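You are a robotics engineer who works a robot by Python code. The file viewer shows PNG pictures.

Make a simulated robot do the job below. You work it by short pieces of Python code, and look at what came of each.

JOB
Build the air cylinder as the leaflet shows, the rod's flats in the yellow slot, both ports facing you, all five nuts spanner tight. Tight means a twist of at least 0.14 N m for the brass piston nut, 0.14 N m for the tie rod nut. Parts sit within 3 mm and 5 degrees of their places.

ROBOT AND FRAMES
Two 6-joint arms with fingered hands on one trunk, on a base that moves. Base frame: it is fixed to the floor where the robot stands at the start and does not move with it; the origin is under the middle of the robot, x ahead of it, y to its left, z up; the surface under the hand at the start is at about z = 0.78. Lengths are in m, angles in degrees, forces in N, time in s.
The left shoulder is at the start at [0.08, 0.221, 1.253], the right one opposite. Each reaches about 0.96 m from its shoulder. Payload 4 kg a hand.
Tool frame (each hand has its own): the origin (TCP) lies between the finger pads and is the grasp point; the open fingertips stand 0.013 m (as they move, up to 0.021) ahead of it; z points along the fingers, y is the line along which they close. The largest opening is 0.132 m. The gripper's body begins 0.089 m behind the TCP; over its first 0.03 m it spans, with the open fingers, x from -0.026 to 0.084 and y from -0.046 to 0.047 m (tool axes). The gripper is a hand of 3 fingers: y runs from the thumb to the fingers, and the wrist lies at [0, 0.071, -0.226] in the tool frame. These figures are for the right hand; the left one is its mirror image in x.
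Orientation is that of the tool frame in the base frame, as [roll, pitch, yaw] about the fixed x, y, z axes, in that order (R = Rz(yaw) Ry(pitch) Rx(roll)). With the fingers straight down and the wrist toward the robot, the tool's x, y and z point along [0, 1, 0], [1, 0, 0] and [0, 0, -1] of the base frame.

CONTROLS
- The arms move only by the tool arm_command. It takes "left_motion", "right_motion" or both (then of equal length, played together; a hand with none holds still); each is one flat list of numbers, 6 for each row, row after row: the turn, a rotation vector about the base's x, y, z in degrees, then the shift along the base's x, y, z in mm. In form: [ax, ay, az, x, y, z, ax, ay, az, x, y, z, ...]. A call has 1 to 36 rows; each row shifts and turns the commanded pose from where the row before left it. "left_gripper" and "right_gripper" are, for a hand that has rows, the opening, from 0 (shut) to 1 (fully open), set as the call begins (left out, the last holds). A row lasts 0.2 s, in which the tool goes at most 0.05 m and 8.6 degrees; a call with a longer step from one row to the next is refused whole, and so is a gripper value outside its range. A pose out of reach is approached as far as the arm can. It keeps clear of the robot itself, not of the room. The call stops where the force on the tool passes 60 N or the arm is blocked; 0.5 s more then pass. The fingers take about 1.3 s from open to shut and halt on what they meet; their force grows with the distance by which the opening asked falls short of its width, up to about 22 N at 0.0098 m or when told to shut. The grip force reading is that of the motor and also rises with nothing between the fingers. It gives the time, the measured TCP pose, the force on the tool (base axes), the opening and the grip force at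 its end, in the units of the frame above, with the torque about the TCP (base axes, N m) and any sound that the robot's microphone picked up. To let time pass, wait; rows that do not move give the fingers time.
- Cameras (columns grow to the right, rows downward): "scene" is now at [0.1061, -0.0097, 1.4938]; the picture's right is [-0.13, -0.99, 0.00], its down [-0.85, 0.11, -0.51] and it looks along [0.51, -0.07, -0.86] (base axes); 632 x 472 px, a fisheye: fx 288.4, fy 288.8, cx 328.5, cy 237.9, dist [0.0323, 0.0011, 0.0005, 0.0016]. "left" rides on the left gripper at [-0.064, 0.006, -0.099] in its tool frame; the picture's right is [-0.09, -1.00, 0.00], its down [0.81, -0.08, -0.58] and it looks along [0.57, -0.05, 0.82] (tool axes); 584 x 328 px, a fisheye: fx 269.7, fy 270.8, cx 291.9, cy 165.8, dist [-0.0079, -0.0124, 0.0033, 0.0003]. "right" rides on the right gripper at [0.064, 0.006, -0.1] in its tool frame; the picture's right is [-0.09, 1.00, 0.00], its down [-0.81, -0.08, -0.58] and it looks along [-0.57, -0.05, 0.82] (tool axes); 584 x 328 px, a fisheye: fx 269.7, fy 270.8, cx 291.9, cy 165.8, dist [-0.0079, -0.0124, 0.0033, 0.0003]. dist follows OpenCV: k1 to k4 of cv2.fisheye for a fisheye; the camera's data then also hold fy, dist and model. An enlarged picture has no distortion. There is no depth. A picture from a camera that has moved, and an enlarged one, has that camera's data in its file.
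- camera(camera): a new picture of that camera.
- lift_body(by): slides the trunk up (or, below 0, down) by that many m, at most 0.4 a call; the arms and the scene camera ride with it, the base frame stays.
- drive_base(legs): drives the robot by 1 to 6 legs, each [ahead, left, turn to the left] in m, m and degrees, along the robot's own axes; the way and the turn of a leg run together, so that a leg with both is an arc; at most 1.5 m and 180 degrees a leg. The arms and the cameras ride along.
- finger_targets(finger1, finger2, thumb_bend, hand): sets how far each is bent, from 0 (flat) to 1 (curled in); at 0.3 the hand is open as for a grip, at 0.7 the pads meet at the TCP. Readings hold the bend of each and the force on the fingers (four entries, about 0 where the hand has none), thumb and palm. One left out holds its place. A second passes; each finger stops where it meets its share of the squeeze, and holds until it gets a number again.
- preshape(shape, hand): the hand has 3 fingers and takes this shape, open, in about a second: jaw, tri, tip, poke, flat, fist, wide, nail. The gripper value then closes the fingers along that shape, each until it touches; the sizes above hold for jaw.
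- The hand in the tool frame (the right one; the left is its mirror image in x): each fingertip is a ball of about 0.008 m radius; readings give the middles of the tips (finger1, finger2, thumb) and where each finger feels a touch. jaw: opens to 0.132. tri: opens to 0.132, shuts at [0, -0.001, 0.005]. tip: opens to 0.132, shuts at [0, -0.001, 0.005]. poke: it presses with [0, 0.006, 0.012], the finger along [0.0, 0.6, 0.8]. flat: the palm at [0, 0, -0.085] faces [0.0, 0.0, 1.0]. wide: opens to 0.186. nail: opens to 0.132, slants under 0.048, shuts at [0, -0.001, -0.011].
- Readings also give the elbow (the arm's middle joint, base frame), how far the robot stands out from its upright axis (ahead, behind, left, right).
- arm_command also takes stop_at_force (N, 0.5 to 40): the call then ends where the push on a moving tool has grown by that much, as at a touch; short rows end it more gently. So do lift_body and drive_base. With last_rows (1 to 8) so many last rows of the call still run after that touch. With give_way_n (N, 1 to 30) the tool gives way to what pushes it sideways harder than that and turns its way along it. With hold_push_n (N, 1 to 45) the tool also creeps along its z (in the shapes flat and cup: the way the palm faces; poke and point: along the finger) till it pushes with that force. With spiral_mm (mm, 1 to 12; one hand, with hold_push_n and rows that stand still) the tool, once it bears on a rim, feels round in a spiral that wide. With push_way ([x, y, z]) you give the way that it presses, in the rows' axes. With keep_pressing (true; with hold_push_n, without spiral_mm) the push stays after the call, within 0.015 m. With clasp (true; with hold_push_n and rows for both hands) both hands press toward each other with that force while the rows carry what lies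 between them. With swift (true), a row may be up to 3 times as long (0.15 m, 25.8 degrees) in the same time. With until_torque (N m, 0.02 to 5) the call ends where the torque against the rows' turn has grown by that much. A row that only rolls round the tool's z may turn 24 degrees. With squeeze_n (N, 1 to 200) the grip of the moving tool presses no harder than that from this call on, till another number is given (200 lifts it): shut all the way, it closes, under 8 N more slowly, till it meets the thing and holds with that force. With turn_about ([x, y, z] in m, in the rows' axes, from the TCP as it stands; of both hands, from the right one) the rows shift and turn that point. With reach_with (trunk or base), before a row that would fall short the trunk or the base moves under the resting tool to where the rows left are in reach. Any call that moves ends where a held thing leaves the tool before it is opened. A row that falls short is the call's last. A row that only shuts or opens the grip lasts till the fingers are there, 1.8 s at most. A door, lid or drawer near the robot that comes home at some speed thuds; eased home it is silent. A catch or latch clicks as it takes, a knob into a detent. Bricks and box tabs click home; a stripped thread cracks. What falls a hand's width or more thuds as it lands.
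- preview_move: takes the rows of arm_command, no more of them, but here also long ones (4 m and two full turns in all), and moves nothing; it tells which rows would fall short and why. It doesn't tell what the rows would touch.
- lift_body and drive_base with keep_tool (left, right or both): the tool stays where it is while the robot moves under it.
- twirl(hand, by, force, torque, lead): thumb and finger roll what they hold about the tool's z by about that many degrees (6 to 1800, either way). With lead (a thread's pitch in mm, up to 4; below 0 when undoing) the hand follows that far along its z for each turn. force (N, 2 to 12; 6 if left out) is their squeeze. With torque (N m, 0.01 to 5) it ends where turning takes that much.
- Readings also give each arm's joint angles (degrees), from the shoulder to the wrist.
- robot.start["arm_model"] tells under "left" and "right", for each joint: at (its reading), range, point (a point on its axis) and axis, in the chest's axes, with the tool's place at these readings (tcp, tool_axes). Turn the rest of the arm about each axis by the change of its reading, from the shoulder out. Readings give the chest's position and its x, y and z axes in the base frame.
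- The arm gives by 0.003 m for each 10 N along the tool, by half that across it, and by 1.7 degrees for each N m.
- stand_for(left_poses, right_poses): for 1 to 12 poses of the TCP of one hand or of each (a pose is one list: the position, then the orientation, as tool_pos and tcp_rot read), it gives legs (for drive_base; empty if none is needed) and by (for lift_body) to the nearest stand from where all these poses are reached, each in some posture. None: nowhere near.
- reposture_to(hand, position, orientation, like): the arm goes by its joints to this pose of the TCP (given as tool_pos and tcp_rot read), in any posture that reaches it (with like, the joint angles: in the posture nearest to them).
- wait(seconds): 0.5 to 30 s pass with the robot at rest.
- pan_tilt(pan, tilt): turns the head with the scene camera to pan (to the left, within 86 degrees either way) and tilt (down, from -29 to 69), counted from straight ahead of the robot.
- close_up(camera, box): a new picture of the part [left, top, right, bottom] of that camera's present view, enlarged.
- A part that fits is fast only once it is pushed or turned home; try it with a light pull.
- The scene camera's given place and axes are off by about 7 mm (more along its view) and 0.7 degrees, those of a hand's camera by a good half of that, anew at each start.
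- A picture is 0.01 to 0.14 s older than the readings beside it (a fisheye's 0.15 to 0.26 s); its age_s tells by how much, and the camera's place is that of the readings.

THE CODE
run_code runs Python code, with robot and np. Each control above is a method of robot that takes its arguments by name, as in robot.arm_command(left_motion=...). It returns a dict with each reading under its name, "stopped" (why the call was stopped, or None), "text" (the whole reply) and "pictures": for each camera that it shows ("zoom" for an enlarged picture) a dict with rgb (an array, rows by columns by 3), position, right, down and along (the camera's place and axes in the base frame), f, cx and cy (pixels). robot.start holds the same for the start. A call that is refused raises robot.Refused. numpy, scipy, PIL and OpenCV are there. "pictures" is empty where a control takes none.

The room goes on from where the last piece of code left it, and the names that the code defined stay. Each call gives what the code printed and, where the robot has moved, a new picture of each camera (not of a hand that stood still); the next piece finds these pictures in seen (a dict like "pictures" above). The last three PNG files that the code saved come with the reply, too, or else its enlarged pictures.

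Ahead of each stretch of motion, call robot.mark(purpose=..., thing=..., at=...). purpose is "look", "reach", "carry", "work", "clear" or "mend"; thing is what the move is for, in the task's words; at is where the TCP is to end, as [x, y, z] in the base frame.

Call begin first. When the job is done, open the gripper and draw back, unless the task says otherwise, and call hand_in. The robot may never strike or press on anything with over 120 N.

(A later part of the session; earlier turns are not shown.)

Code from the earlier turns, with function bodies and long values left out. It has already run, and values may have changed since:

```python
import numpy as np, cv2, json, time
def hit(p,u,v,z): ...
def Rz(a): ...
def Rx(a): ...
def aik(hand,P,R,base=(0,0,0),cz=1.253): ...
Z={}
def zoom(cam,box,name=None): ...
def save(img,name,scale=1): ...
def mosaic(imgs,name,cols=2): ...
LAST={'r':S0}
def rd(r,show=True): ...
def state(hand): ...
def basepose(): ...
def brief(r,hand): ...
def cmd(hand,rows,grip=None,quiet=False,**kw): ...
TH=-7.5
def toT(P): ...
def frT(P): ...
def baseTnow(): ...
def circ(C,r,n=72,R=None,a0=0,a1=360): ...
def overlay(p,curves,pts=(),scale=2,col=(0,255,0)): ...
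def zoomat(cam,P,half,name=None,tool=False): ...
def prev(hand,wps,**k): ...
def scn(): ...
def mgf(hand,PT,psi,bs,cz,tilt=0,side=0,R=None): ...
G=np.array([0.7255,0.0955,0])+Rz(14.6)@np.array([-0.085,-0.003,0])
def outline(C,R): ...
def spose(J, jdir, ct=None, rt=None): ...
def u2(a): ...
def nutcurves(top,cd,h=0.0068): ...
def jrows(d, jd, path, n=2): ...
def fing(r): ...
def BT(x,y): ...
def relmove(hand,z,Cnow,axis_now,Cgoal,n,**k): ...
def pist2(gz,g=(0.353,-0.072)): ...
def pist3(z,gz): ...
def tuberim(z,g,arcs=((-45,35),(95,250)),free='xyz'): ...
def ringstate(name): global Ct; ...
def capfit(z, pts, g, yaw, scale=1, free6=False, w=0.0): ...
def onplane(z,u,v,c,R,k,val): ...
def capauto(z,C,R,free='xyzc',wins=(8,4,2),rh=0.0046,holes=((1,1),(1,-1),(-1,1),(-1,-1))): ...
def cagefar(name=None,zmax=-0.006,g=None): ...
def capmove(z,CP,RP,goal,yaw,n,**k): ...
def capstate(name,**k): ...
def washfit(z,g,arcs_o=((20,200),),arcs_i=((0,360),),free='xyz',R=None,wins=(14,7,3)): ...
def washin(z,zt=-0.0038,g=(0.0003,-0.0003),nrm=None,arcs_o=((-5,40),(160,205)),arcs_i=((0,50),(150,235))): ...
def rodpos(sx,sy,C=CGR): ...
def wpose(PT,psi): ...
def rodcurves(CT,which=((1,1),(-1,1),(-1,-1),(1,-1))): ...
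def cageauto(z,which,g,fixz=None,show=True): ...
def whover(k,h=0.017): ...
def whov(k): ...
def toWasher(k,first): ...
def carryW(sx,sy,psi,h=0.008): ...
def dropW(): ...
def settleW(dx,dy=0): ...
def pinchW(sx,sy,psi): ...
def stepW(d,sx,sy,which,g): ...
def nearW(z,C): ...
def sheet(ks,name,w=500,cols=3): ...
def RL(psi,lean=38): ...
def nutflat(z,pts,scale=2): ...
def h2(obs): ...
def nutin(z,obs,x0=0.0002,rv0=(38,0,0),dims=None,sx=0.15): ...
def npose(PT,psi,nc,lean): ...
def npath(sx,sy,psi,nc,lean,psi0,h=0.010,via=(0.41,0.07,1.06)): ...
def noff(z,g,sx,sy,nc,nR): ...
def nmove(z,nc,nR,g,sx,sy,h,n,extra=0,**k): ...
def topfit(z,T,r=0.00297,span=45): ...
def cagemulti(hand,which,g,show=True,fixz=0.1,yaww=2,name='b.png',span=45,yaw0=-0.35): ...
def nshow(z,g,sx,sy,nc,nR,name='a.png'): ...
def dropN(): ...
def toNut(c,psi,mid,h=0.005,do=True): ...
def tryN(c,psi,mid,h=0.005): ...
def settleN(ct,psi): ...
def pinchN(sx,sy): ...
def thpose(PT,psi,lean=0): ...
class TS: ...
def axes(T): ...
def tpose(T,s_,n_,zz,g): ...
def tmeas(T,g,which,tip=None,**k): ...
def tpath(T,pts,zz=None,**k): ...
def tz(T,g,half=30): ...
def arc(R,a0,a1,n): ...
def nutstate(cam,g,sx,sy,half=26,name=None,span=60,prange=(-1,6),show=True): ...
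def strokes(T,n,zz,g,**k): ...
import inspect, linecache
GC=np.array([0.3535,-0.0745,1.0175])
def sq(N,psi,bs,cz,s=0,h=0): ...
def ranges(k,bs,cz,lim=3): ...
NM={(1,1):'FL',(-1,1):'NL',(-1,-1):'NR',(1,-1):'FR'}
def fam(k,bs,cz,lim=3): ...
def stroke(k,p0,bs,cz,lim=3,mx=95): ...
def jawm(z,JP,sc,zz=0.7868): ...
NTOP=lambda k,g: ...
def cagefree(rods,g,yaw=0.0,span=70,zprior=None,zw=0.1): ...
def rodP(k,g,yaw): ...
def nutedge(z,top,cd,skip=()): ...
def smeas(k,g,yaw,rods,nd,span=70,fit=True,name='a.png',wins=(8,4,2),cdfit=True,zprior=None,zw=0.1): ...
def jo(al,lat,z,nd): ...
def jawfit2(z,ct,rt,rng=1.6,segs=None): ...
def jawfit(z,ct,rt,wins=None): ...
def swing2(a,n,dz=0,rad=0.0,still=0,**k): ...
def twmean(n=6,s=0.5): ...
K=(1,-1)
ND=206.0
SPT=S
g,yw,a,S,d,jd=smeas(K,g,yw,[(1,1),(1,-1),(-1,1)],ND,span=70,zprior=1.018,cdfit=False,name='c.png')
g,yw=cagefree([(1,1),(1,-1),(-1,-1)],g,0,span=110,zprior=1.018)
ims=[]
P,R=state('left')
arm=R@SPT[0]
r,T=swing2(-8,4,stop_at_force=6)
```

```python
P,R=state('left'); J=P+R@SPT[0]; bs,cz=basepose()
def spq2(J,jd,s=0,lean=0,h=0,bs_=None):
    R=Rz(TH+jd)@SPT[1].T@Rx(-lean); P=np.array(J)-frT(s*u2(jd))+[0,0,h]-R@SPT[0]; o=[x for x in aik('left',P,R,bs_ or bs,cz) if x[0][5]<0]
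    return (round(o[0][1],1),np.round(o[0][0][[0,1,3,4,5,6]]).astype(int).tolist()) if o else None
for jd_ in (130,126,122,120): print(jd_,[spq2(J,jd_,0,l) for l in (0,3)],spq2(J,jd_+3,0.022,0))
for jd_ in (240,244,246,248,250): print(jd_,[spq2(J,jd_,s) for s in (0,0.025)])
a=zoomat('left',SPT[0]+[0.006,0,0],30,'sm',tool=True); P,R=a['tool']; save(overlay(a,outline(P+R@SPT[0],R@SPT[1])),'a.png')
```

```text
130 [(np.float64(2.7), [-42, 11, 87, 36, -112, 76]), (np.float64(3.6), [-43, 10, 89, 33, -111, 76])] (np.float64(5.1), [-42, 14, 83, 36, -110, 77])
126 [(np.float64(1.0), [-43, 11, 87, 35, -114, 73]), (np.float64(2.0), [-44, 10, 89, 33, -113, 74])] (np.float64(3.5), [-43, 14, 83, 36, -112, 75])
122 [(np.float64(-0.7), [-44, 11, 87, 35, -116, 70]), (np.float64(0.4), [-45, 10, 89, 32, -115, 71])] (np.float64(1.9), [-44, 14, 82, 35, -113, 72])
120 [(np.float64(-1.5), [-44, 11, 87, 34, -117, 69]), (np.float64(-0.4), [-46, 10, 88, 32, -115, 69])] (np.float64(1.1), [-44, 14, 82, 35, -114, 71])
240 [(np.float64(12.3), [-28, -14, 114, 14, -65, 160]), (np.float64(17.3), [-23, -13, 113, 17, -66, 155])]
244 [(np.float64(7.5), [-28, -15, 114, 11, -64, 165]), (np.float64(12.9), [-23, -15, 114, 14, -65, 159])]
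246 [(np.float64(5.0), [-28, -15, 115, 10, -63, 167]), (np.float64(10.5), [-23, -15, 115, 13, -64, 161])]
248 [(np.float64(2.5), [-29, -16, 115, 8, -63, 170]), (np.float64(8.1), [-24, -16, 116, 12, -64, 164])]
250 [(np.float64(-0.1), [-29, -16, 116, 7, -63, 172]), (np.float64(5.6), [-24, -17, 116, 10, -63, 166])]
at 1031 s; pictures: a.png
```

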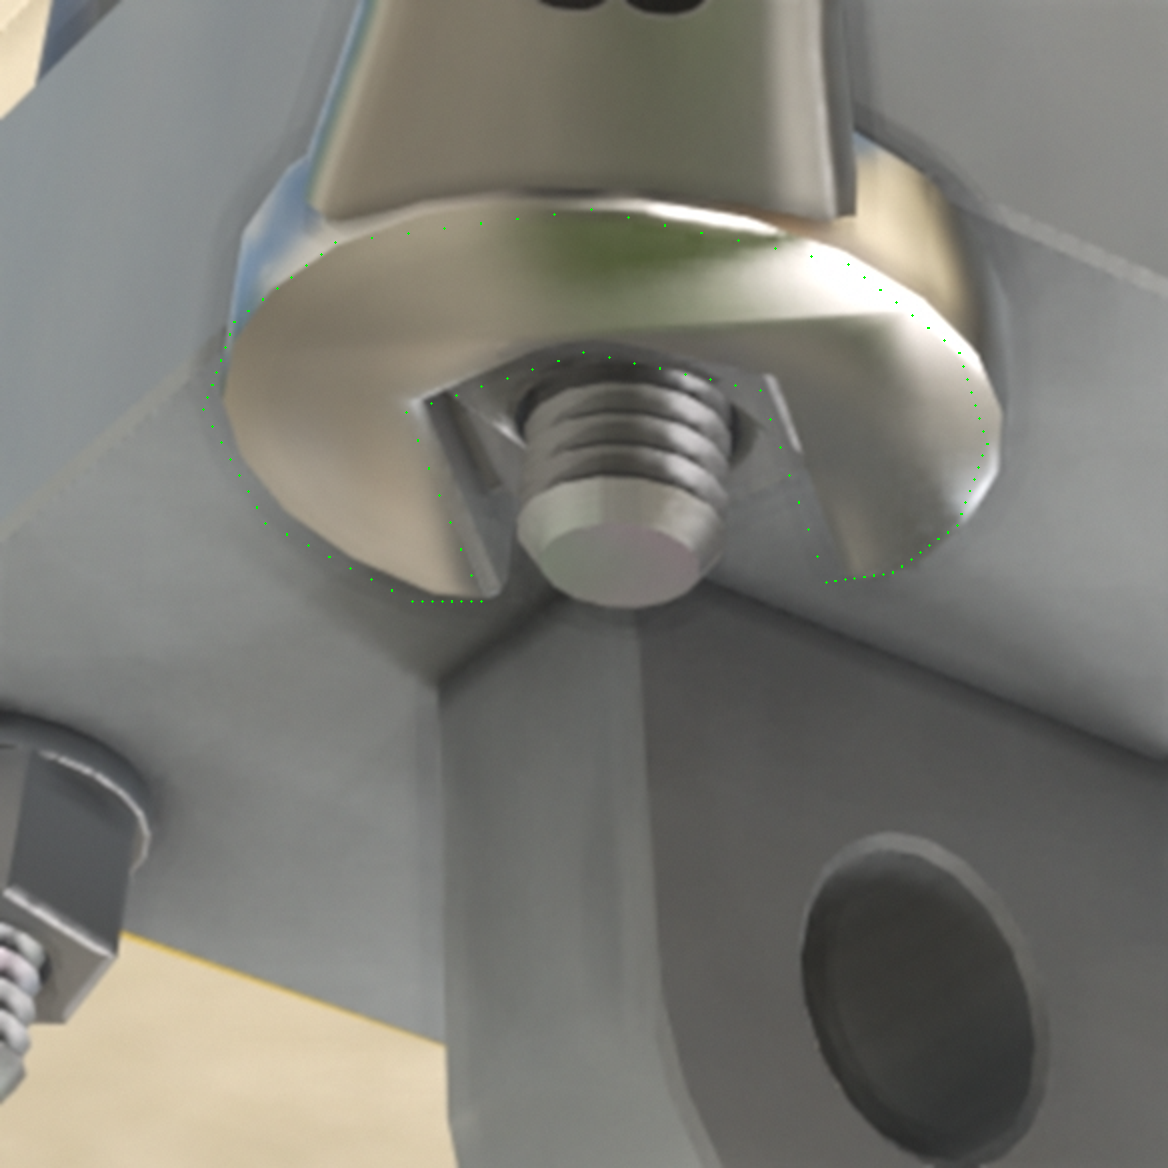

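```python
SP0T=SPT
for bx in (0.069,0.02,-0.03,-0.08,-0.13):
    for by in (-0.03,0.03,0.09,0.15,0.21,0.27):
        print((bx,by),{NM[k]:ranges(k,BT(bx,by),1.586) for k in ((1,-1),(-1,-1),(-1,1))})
```

```text
(0.069, -0.03) {'FR': [(106, 222), (242, 250)], 'NR': [(290, 310), (462, 520)], 'NL': [(200, 226), (242, 314)]}
(0.069, 0.03) {'FR': [(92, 216), (234, 250)], 'NR': [(290, 306), (450, 520)], 'NL': [(200, 216), (234, 310)]}
(0.069, 0.09) {'FR': [(74, 210), (230, 250)], 'NR': [(290, 306), (436, 520)], 'NL': [(200, 210), (228, 306)]}
(0.069, 0.15) {'FR': [(42, 52), (110, 206), (226, 250)], 'NR': [(290, 306), (410, 520)], 'NL': [(200, 204), (224, 306)]}
(0.069, 0.21) {'FR': [(150, 204), (222, 250)], 'NR': [(290, 312), (372, 374), (492, 520)], 'NL': [(200, 200), (220, 306), (408, 430)]}
(0.069, 0.27) {'FR': [(176, 202), (218, 250)], 'NR': [(290, 340)], 'NL': [(216, 312), (370, 372)]}
(0.02, -0.03) {'FR': [(106, 226), (246, 250)], 'NR': [(290, 316), (466, 520)], 'NL': [(200, 230), (248, 322)]}
(0.02, 0.03) {'FR': [(90, 220), (240, 250)], 'NR': [(290, 314), (452, 520)], 'NL': [(200, 222), (240, 316)]}
(0.02, 0.09) {'FR': [(66, 214), (234, 250)], 'NR': [(290, 312), (434, 520)], 'NL': [(200, 214), (234, 314)]}
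(0.02, 0.15) {'FR': [(30, 34), (136, 210), (230, 250)], 'NR': [(290, 314), (402, 416), (464, 520)], 'NL': [(200, 210), (228, 312)]}
(0.02, 0.21) {'FR': [(166, 208), (226, 250)], 'NR': [(290, 320), (364, 368), (506, 520)], 'NL': [(200, 206), (224, 314), (400, 412)]}
(0.02, 0.27) {'FR': [(190, 206), (222, 250)], 'NR': [(290, 336)], 'NL': [(200, 202), (220, 320), (362, 366)]}
(-0.03, -0.03) {'FR': [(102, 230), (250, 250)], 'NR': [(290, 324), (466, 520)], 'NL': [(200, 234), (252, 328)]}
(-0.03, 0.03) {'FR': [(82, 224), (244, 250)], 'NR': [(290, 320), (450, 520)], 'NL': [(200, 226), (244, 324)]}
(-0.03, 0.09) {'FR': [(52, 62), (124, 218), (238, 250)], 'NR': [(290, 318), (428, 520)], 'NL': [(200, 220), (238, 320)]}
(-0.03, 0.15) {'FR': [(20, 20), (158, 214), (234, 250)], 'NR': [(290, 320), (392, 396), (492, 520)], 'NL': [(200, 214), (234, 318), (426, 430)]}
(-0.03, 0.21) {'FR': [(182, 212), (230, 250)], 'NR': [(290, 332), (352, 360)], 'NL': [(200, 210), (228, 322), (390, 394)]}
(-0.03, 0.27) {'FR': [(206, 210), (226, 250)], 'NR': [(290, 330)], 'NL': [(200, 206), (224, 336), (348, 358)]}
(-0.08, -0.03) {'FR': [(94, 234)], 'NR': [(290, 330), (464, 520)], 'NL': [(200, 238), (256, 334)]}
(-0.08, 0.03) {'FR': [(68, 84), (118, 228), (246, 250)], 'NR': [(290, 326), (444, 520)], 'NL': [(200, 230), (248, 330)]}
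(-0.08, 0.09) {'FR': [(34, 38), (156, 222), (242, 250)], 'NR': [(290, 326), (414, 426), (478, 520)], 'NL': [(200, 224), (242, 326)]}
(-0.08, 0.15) {'FR': [(178, 218), (236, 250)], 'NR': [(290, 330), (380, 382), (516, 520)], 'NL': [(200, 218), (238, 326), (412, 422)]}
(-0.08, 0.21) {'FR': [(200, 216), (232, 250)], 'NR': [(290, 352)], 'NL': [(200, 214), (232, 330), (378, 380)]}
(-0.08, 0.27) {'FR': [(228, 250)], 'NR': [(290, 322)], 'NL': [(200, 210), (228, 350)]}
(-0.13, -0.03) {'FR': [(74, 90), (130, 236)], 'NR': [(290, 336), (456, 520)], 'NL': [(200, 240), (258, 340)]}
(-0.13, 0.03) {'FR': [(46, 48), (160, 230), (250, 250)], 'NR': [(290, 334), (430, 520)], 'NL': [(200, 232), (252, 336)]}
(-0.13, 0.09) {'FR': [(20, 20), (180, 226), (244, 250)], 'NR': [(290, 334), (398, 400), (512, 520)], 'NL': [(200, 226), (246, 334), (428, 430)]}
(-0.13, 0.15) {'FR': [(198, 222), (240, 250)], 'NR': [(290, 348), (358, 370)], 'NL': [(200, 222), (240, 334), (396, 398)]}
(-0.13, 0.21) {'FR': [(220, 220), (234, 250)], 'NR': [(290, 342)], 'NL': [(200, 218), (236, 368)]}
(-0.13, 0.27) {'FR': [], 'NR': [(290, 310)], 'NL': [(200, 214), (232, 340)]}
at 1031 s; pictures: none, as the robot has not moved
```

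```python
print([l for l in LAST['r']['text'].split('\n') if 'stands out' in l or 'robot x' in l])
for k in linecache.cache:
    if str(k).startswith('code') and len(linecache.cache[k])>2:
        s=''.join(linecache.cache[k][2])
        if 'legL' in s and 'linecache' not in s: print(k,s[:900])
mosaic([Z['s3_legL']['rgb'],Z['s3_base']['rgb'],Z['s3_legR']['rgb']],'a.png',3)
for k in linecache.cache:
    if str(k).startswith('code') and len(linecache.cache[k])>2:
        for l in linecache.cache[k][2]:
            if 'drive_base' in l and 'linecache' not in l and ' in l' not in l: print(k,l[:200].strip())
```

```text
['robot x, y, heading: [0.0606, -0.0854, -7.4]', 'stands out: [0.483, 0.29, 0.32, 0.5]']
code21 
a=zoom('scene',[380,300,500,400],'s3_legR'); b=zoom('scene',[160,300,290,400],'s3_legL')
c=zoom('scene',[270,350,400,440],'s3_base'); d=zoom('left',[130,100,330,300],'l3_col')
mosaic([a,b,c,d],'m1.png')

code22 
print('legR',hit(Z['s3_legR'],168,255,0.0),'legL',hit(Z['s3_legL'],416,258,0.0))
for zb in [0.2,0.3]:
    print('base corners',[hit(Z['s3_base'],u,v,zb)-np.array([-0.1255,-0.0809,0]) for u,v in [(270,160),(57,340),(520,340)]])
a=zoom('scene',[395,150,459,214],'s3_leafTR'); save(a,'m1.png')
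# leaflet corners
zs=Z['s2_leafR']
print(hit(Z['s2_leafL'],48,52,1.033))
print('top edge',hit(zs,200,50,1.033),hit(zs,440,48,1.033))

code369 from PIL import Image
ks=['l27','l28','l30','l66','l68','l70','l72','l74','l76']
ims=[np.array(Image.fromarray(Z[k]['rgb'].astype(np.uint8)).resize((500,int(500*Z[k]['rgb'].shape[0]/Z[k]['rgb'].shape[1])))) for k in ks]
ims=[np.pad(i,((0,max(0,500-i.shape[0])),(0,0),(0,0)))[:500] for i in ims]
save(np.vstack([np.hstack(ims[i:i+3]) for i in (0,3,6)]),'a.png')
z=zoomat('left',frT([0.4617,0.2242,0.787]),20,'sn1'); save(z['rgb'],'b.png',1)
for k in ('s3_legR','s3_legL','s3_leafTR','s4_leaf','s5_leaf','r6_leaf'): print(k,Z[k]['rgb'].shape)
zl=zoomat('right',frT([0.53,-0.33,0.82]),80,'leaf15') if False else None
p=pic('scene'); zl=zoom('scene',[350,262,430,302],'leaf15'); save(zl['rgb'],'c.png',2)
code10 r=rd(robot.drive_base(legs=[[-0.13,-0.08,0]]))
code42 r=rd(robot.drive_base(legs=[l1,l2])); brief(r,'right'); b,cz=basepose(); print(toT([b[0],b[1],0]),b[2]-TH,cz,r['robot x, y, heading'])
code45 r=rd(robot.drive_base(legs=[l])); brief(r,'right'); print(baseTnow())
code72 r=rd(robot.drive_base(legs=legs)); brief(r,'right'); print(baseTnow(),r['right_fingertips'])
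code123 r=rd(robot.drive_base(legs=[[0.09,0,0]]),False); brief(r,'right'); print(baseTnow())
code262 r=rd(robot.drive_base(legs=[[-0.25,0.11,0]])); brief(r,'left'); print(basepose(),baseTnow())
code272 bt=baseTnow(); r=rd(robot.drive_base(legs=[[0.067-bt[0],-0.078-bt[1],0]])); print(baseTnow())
at 1031 s; pictures: a.png
```

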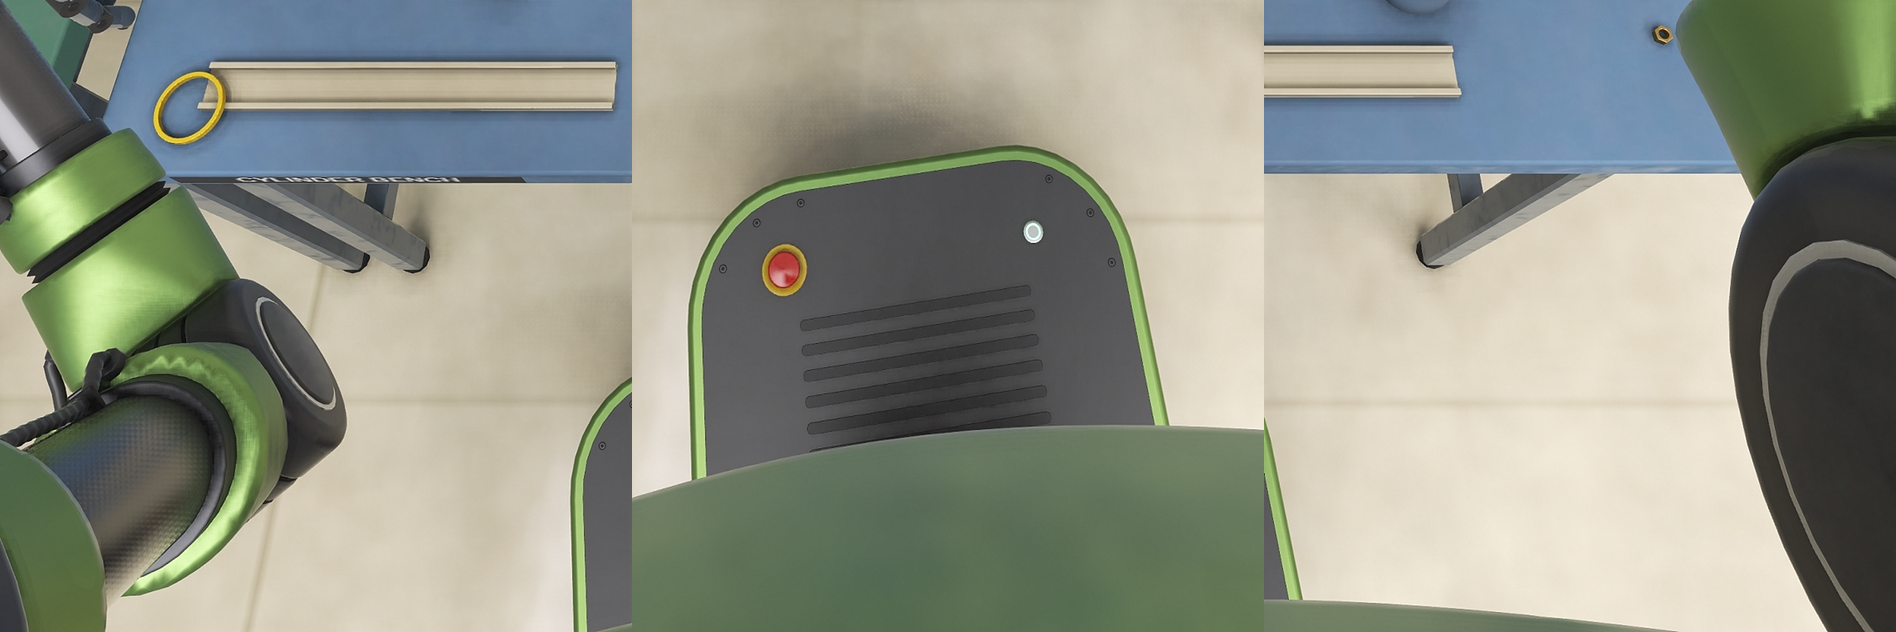

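```python
print('legL',toT(hit(Z['s3_legL'],416,258,0.0)),'legR',toT(hit(Z['s3_legR'],168,255,0.0)))
for zb in (0.2,0.3):
    print([np.round(hit(Z['s3_base'],u,v,zb)-np.array([-0.1255,-0.0809,0]),3) for u,v in [(270,160),(57,340),(520,340)]])
print(robot.start.get('stands out'))
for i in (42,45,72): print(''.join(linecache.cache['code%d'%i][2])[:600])
z=zoom('scene',[150,330,420,440]); save(z['rgb'],'a.png',2)
```

```text
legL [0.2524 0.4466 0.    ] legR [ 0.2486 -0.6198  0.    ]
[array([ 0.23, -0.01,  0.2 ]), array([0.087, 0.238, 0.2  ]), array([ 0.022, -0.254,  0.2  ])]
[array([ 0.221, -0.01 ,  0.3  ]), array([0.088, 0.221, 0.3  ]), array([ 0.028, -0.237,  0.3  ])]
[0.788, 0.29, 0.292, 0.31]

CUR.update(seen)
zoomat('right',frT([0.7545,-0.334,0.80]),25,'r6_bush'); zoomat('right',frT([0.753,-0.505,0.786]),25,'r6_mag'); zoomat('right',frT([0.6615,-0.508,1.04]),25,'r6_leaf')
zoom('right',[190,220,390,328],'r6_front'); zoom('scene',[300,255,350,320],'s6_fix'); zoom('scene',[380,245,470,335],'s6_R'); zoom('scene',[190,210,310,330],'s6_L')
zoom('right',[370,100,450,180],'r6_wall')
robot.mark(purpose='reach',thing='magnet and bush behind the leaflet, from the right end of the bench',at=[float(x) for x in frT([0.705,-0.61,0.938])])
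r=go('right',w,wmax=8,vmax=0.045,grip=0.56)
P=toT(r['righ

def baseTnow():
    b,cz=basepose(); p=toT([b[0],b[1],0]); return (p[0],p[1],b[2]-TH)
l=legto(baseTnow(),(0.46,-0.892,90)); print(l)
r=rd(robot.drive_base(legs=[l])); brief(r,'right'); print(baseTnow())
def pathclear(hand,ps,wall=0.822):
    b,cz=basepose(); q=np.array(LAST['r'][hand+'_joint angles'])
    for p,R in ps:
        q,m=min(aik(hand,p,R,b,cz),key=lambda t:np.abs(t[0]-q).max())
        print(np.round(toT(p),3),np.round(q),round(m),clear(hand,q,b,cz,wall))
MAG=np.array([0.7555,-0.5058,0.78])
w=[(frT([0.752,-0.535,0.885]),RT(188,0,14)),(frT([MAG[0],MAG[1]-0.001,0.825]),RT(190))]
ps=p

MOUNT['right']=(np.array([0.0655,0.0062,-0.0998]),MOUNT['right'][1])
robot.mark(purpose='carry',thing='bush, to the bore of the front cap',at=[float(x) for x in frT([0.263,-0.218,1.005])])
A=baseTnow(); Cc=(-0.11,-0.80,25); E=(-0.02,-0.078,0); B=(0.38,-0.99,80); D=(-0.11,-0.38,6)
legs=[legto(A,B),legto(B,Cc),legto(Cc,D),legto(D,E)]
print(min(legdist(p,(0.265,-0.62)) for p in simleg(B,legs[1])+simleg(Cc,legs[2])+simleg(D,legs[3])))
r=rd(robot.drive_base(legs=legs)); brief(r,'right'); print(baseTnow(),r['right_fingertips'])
at 1031 s; pictures: a.png
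```

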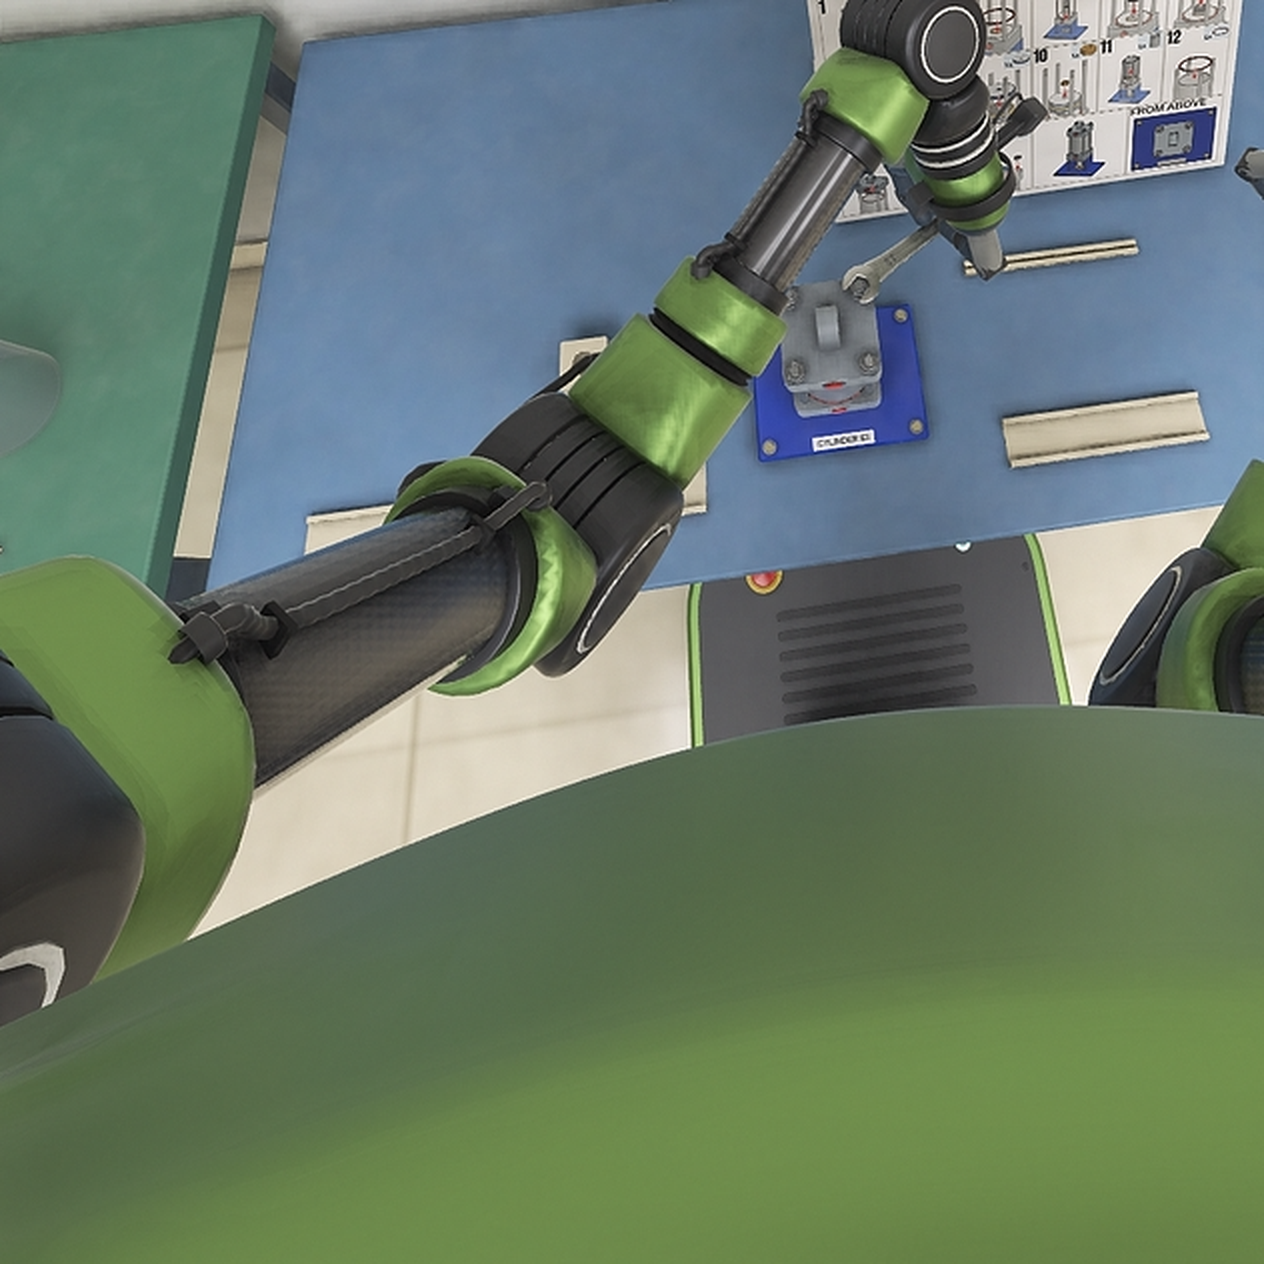

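```python
Pr,Rr=state('right'); print(toT(Pr))
for by in (-0.077,-0.03,0.02,0.06,0.09):
    bs_=BT(0.067,by); o=[x for x in aik('right',Pr,Rr,bs_,cz) if x[0][5]<0]
    print(by,'right',(round(o[0][1],1),np.round(o[0][0]).astype(int).tolist()) if o else None,'left',spq2(J,198,0.024,0,0.003,bs_))
for by in (0.07,0.09,0.11):
    print(by,{NM[k]:ranges(k,BT(0.067,by),1.586) for k in ((1,-1),(-1,-1),(-1,1))},mgf('left',[G[0],G[1],0.78],14.6,BT(0.067,by),1.478))
```

```text
[ 0.3809 -0.4595  1.0156]
-0.077 right (np.float64(14.0), [49, -15, 0, 116, 41, -101, 94]) left (np.float64(31.4), [-26, 1, 99, 33, -84, 120])
-0.03 right (np.float64(9.9), [54, -10, 0, 111, 41, -105, 90]) left (np.float64(35.0), [-32, 5, 95, 32, -80, 124])
0.02 right (np.float64(6.9), [59, -3, 0, 105, 41, -108, 87]) left (np.float64(38.7), [-37, 9, 90, 30, -76, 128])
0.06 right (np.float64(5.4), [62, 2, 0, 99, 41, -110, 84]) left (np.float64(40.8), [-41, 13, 85, 29, -73, 131])
0.09 right (np.float64(4.8), [64, 6, 0, 94, 40, -110, 82]) left (np.float64(39.0), [-44, 16, 80, 28, -71, 133])
0.07 {'FR': [(80, 212), (232, 250)], 'NR': [(290, 306), (442, 520)], 'NL': [(200, 212), (230, 308)]} None
0.09 {'FR': [(72, 210), (230, 250)], 'NR': [(290, 306), (436, 520)], 'NL': [(200, 210), (228, 306)]} None
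0.11 {'FR': [(64, 210), (228, 250)], 'NR': [(290, 306), (428, 520)], 'NL': [(200, 208), (226, 306)]} None
at 1031 s; pictures: none, as the robot has not moved
```

```python
SPT=jawfit2(a,*SPT,rng=1.2)
P,R=state('left'); jd=np.degrees(np.arctan2(*toT(R@SPT[1][:,0])[1::-1]))%360; print(jd)
ND=198.0
robot.mark(purpose='work',thing='spanner one flat back on the far-right tie rod nut',at=spose(toT(P+R@SPT[0])+jo(-30,0,3,ND),ND)[0].tolist())
path=[(jo(-2,0,0,jd+2.5),jd+2.5),(jo(-14,0,0.3,jd+2.5),jd+2.5)]
rows=jrows(np.zeros(3),jd,path+[(jo(-24,0,2,jd+10),jd+10),(jo(-29,0,3,jd+28),jd+28),(jo(-30,0,3,jd+46),jd+46),(jo(-30,0,3,ND),ND)],n=3)
r=cmd('left',rows,stop_at_force=7)
if not r['stopped']:
    bt=baseTnow(); print(bt)
    r=rd(robot.drive_base(legs=[[0.062-bt[0],0.09-bt[1],0]],keep_tool='both'),False); brief(r,'left'); brief(r,'right'); print(baseTnow(),basepose())
    g,yw,a,S,d,jd=smeas(K,GC,0,[(1,1),(1,-1),(-1,1)],ND,span=130,zprior=1.018)
```

```text
jaw d pitch,yaw [-0.2  -0.47] score 25.7 tool [83.8 -5.7 -4.9]
134.5066688054169
t 1037.4 stopped: None | left pos [0.4807, -0.1502, 1.0077] rot [177.5, -1.9, 173.6] F [0.7, -0.4, -0.3] M [-0.03, 0.02, 0.02] open 0.0039 grip 16.2 ff [6.4, 6.8, 0.1, 0.0, 27.7, 0.0] q [-25.7, 1.5, 0.0, 99.2, 33.9, -84.2, 118.9]
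   > left_touch: [[-0.0144, 0.005, -0.004], [0.0121, 0.0049, -0.0036], [-0.0001, -0.0078, -0.0037]]
   > left joints allow a turn about the tool's z of: [50.0, -40.0]
   > stops so far: 1
(np.float64(0.06662171358732183), np.float64(-0.07908066747920824), np.float64(0.14047200266397564))
t 1041.6 stopped: None | left pos [0.4805, -0.1508, 1.0087] rot [177.4, -1.8, 173.8] F [-0.1, -0.7, -1.3] M [0.01, -0.01, 0.01] open 0.0039 grip 15.8 ff [6.1, 6.8, 0.1, 0.0, 27.8, 0.1] q [-43.4, 17.1, 0.0, 79.1, 28.4, -71.3, 131.9]
   > left_touch: [[-0.0135, 0.0052, -0.0044], [0.012, 0.0051, -0.0028], [0.0002, -0.0076, -0.0042]]
   > stops so far: 1
t 1041.6 stopped: None | right pos [0.3189, -0.5065, 1.0159] rot [179.9, 0.2, -52.5] F [0.0, -0.2, 0.3] M [-0.01, 0.0, -0.03] open 0.0139 grip 0.0 ff [0.1, 0.0, 0.0, 0.0, 0.1, 0.1] q [64.0, 6.4, 0.0, 94.2, 40.3, -110.2, 82.4]
   > left_touch: [[-0.0135, 0.0052, -0.0044], [0.012, 0.0051, -0.0028], [0.0002, -0.0076, -0.0042]]
   > stops so far: 1
(np.float64(0.06251566998664686), np.float64(0.0877103061858075), np.float64(0.18098062440956575)) ((np.float64(0.07342933204849027), 0.0788, np.float64(-7.319019375590434)), 1.5862)
cage [ 0.3518 -0.0745  1.0187] yaw -0.19 res 0.74
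jaw d pitch,yaw [0.12 0.3 ] score 31.5 tool [83.8 -5.3 -5.1]
nut dir 196.0 dz 0.0 score 19.5
jaw-nut along,lat,z [-30.3   1.6   4.3] jd 197.8 up [-0.  0.  1.]
at 1042 s; pictures: scene, left, b.png, a.png
```

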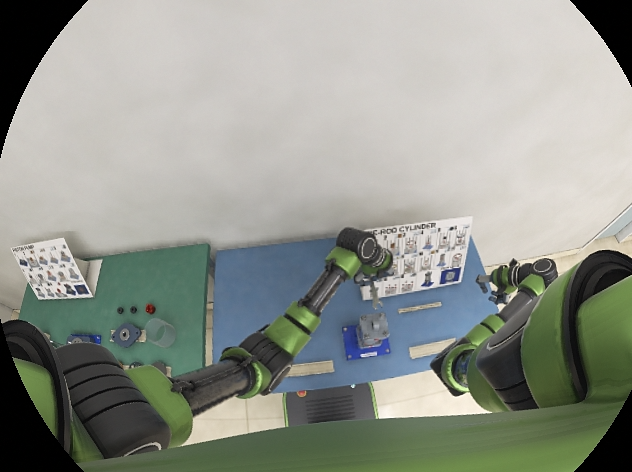

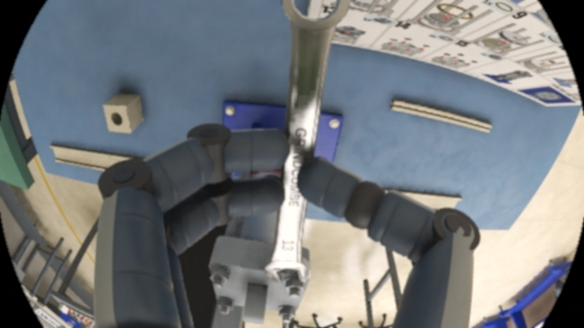

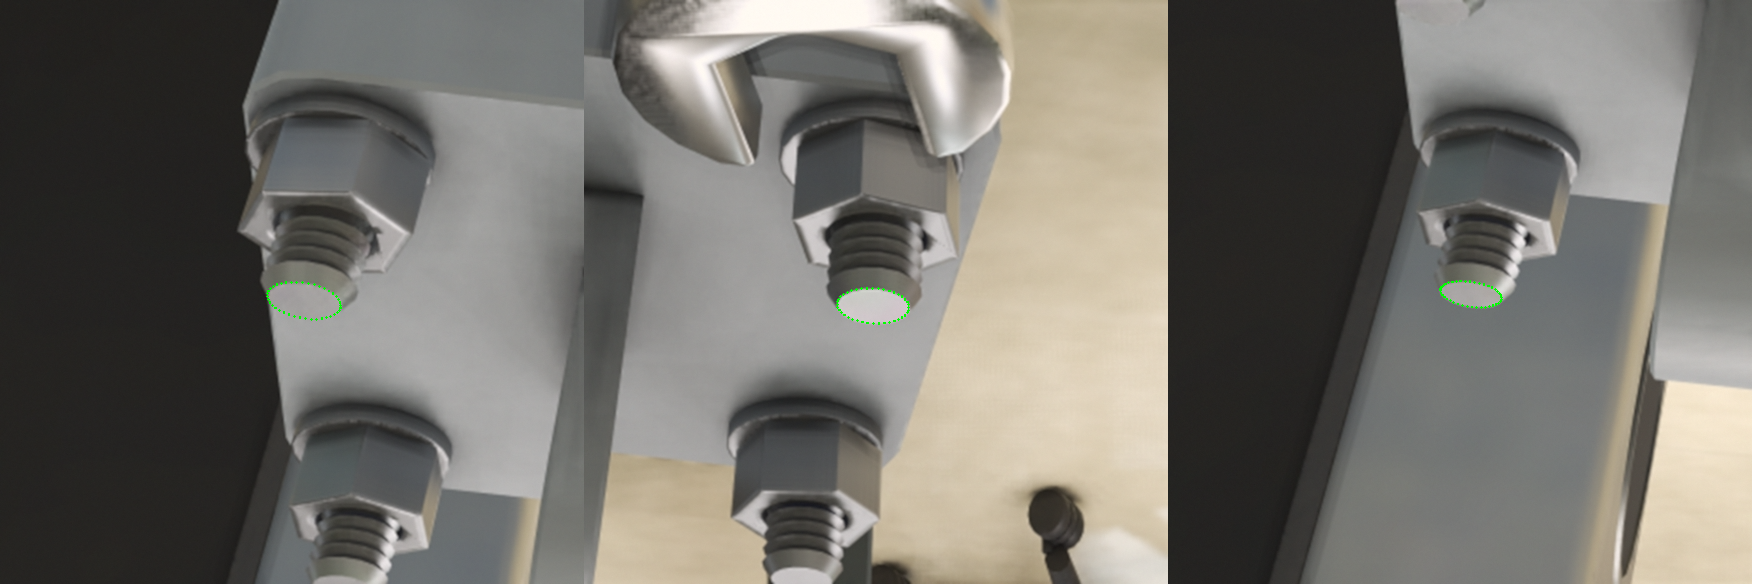

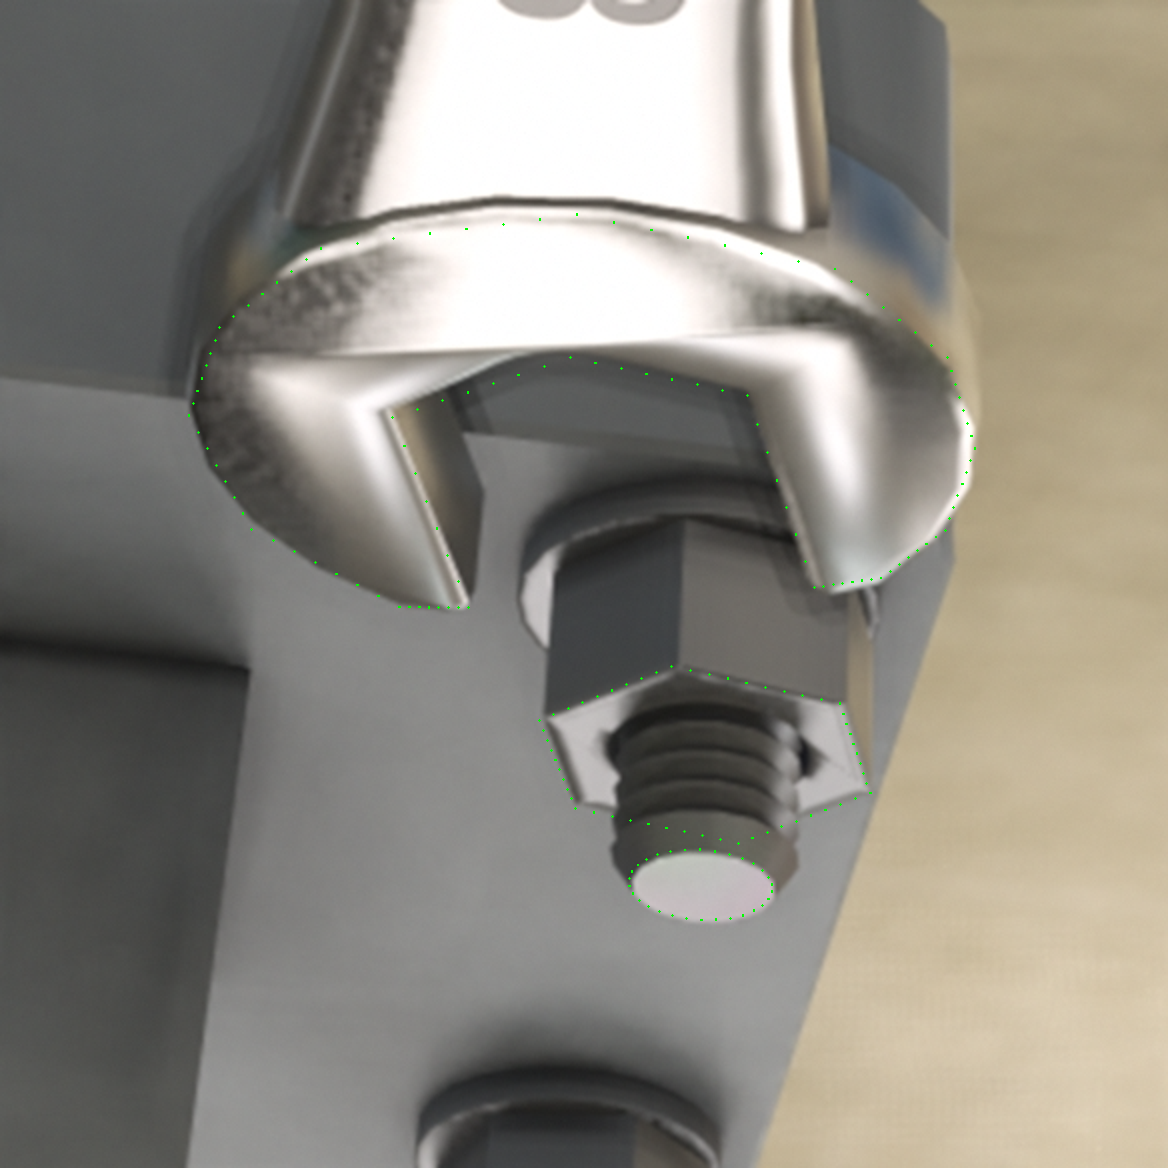

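```python
SPT=S; ND=196.8
RODS=[(1,1),(1,-1),(-1,1)]
r=cmd('left',jrows(d,jd,[(jo(-23,0.1,1.6,ND),ND),(jo(-16.3,0.1,1.2,ND),ND)],n=3),stop_at_force=3)
g,yw,a,S,d,jd=smeas(K,g,yw,RODS,ND,span=90,zprior=1.018)
```

```text
t 1043.2 stopped: None | left pos [0.4664, -0.1539, 1.0071] rot [177.3, -1.9, 172.9] F [-0.5, -0.8, -1.1] M [0.01, 0.01, 0.01] open 0.0039 grip 15.3 ff [6.2, 6.9, 0.1, 0.1, 27.9, 0.0] q [-44.9, 16.2, 0.0, 80.0, 28.2, -71.1, 132.4]
   > left_touch: [[-0.0131, 0.0048, -0.0043], [0.0127, 0.0056, -0.003], [-0.0002, -0.0079, -0.0046]]
   > left joints allow a turn about the tool's z of: [90.0, -30.0]
   > stops so far: 1
cage [ 0.3514 -0.0744  1.0179] yaw -0.29 res 0.7
jaw d pitch,yaw [-0.   0.1] score 32.0 tool [83.8 -5.2 -5.1]
nut dir 195.3 dz 0.0 score 20.2
jaw-nut along,lat,z [-18.    0.1   1.8] jd 196.8 up [ 0.001 -0.001  1.   ]
at 1043 s; pictures: scene, left, b.png, a.png
```

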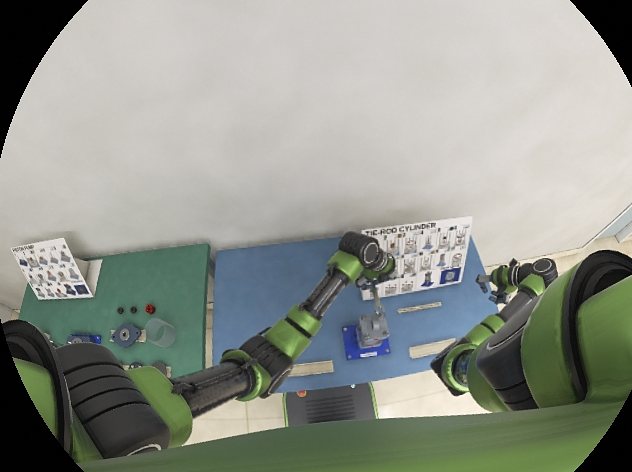

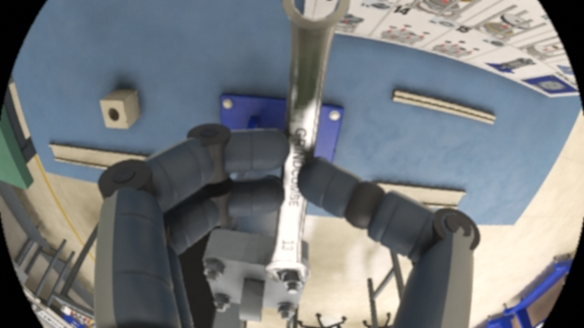

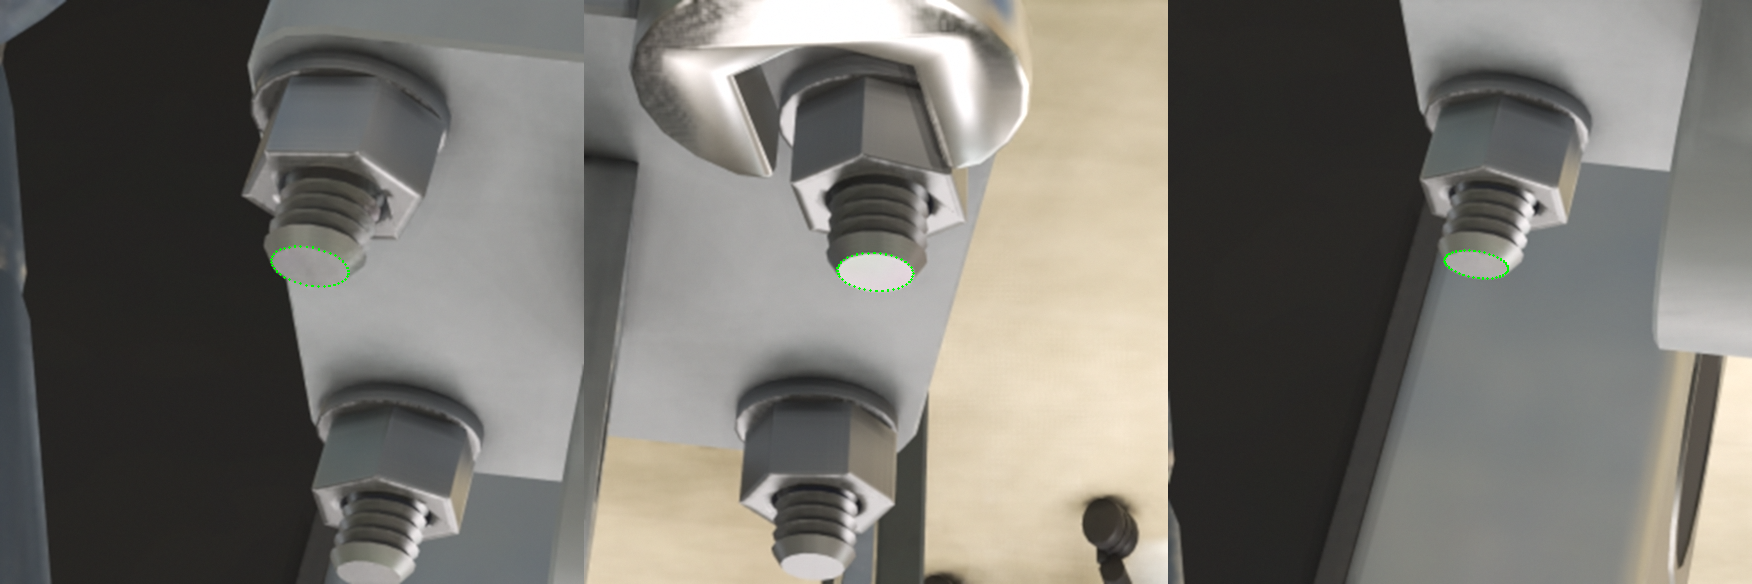

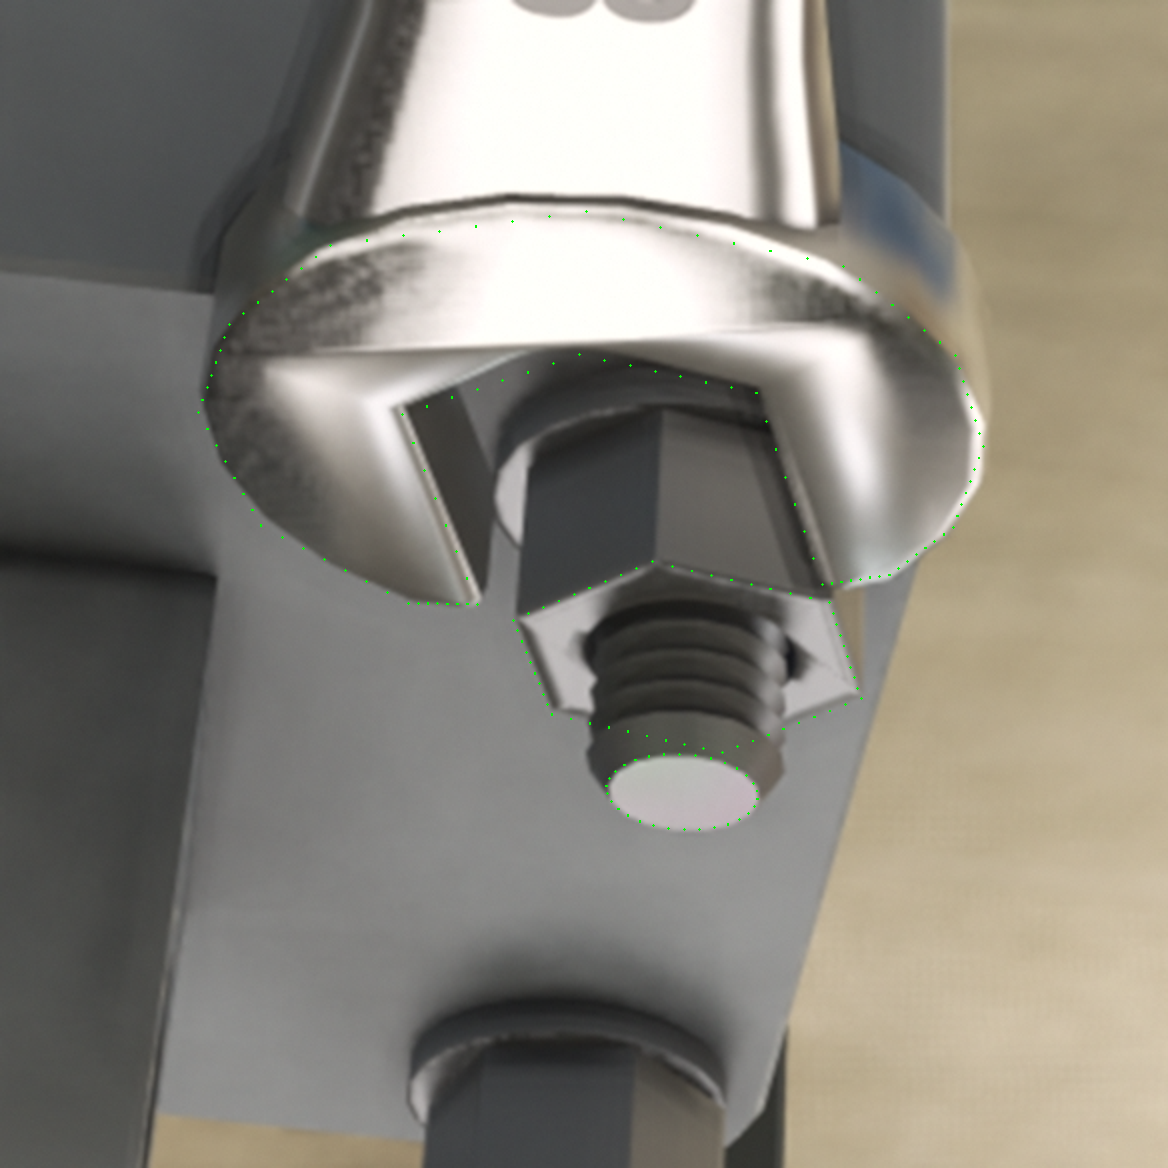

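```python
SPT=S
def enter(K,RODS,ND,lat=0.15,zz=1.4):
    global g,yw,a,S,d,jd
    r=cmd('left',jrows(d,jd,[(jo(-11.3,lat,zz,ND),jd)],n=max(int(round(-11.3-d@u2(ND)*1000)),3)),stop_at_force=2.2)
    g,yw,a,S,d,jd=smeas(K,g,yw,RODS,ND,span=70,zprior=1.018,name='c.png')
    if r['stopped'] or d@u2(ND)<-0.0128 or abs(d@u2(ND+90))>0.0008: return False
    r=cmd('left',jrows(d,jd,[(jo(-0.7,0.05,zz,ND),jd)],n=5),stop_at_force=3)
    g,yw,a,S,d,jd=smeas(K,g,yw,RODS,ND,span=70,zprior=1.018,cdfit=False)
    return d@u2(ND)>-0.0028
ok=enter(K,RODS,ND); print(ok)
```

```text
t 1045.0 stopped: None | left pos [0.4602, -0.1547, 1.0039] rot [177.3, -1.9, 172.8] F [-0.2, 0.8, -0.9] M [0.03, 0.0, -0.09] open 0.0039 grip 16.3 ff [5.9, 7.2, 0.0, 0.0, 26.6, 0.0] q [-45.6, 15.9, 0.0, 80.3, 27.9, -70.8, 133.0]
   > left_touch: [[-0.0102, 0.005, -0.0038], [0.0149, 0.0054, -0.0026], [-0.001, -0.0075, -0.004]]
   > left joints allow a turn about the tool's z of: [90.0, -30.0]
   > stops so far: 1
cage [ 0.3533 -0.0742  1.0173] yaw -0.29 res 0.69
jaw d pitch,yaw [-0.12  0.33] score 32.6 tool [83.9 -4.7 -4.9]
nut dir 197.3 dz 0.0 score 18.6
jaw-nut along,lat,z [-9.8  0.2  0.5] jd 196.3 up [-0. -0.  1.]
t 1054.8 stopped: None | left pos [0.4512, -0.1564, 1.006] rot [177.3, -1.9, 172.9] F [0.1, -0.1, -1.2] M [-0.02, -0.04, -0.03] open 0.0039 grip 15.9 ff [6.2, 6.6, 0.1, 0.0, 27.1, 0.1] q [-46.5, 15.1, 0.0, 81.5, 27.4, -70.7, 134.1]
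   > left_touch: [[-0.0123, 0.0054, -0.0036], [0.0135, 0.0049, -0.0025], [0.0001, -0.0075, -0.0037]]
   > left joints allow a turn about the tool's z of: [90.0, -30.0]
   > stops so far: 1
cage [ 0.3529 -0.0748  1.0192] yaw -0.24 res 0.71
jaw d pitch,yaw [-0.28  0.4 ] score 31.1 tool [83.9 -4.6 -4.7]
jaw-nut along,lat,z [-0.9 -0.3  1.1] jd 196.4 up [-0.003 -0.001  1.   ]
True
at 1061 s; pictures: scene, left, c.png, b.png, a.png
```

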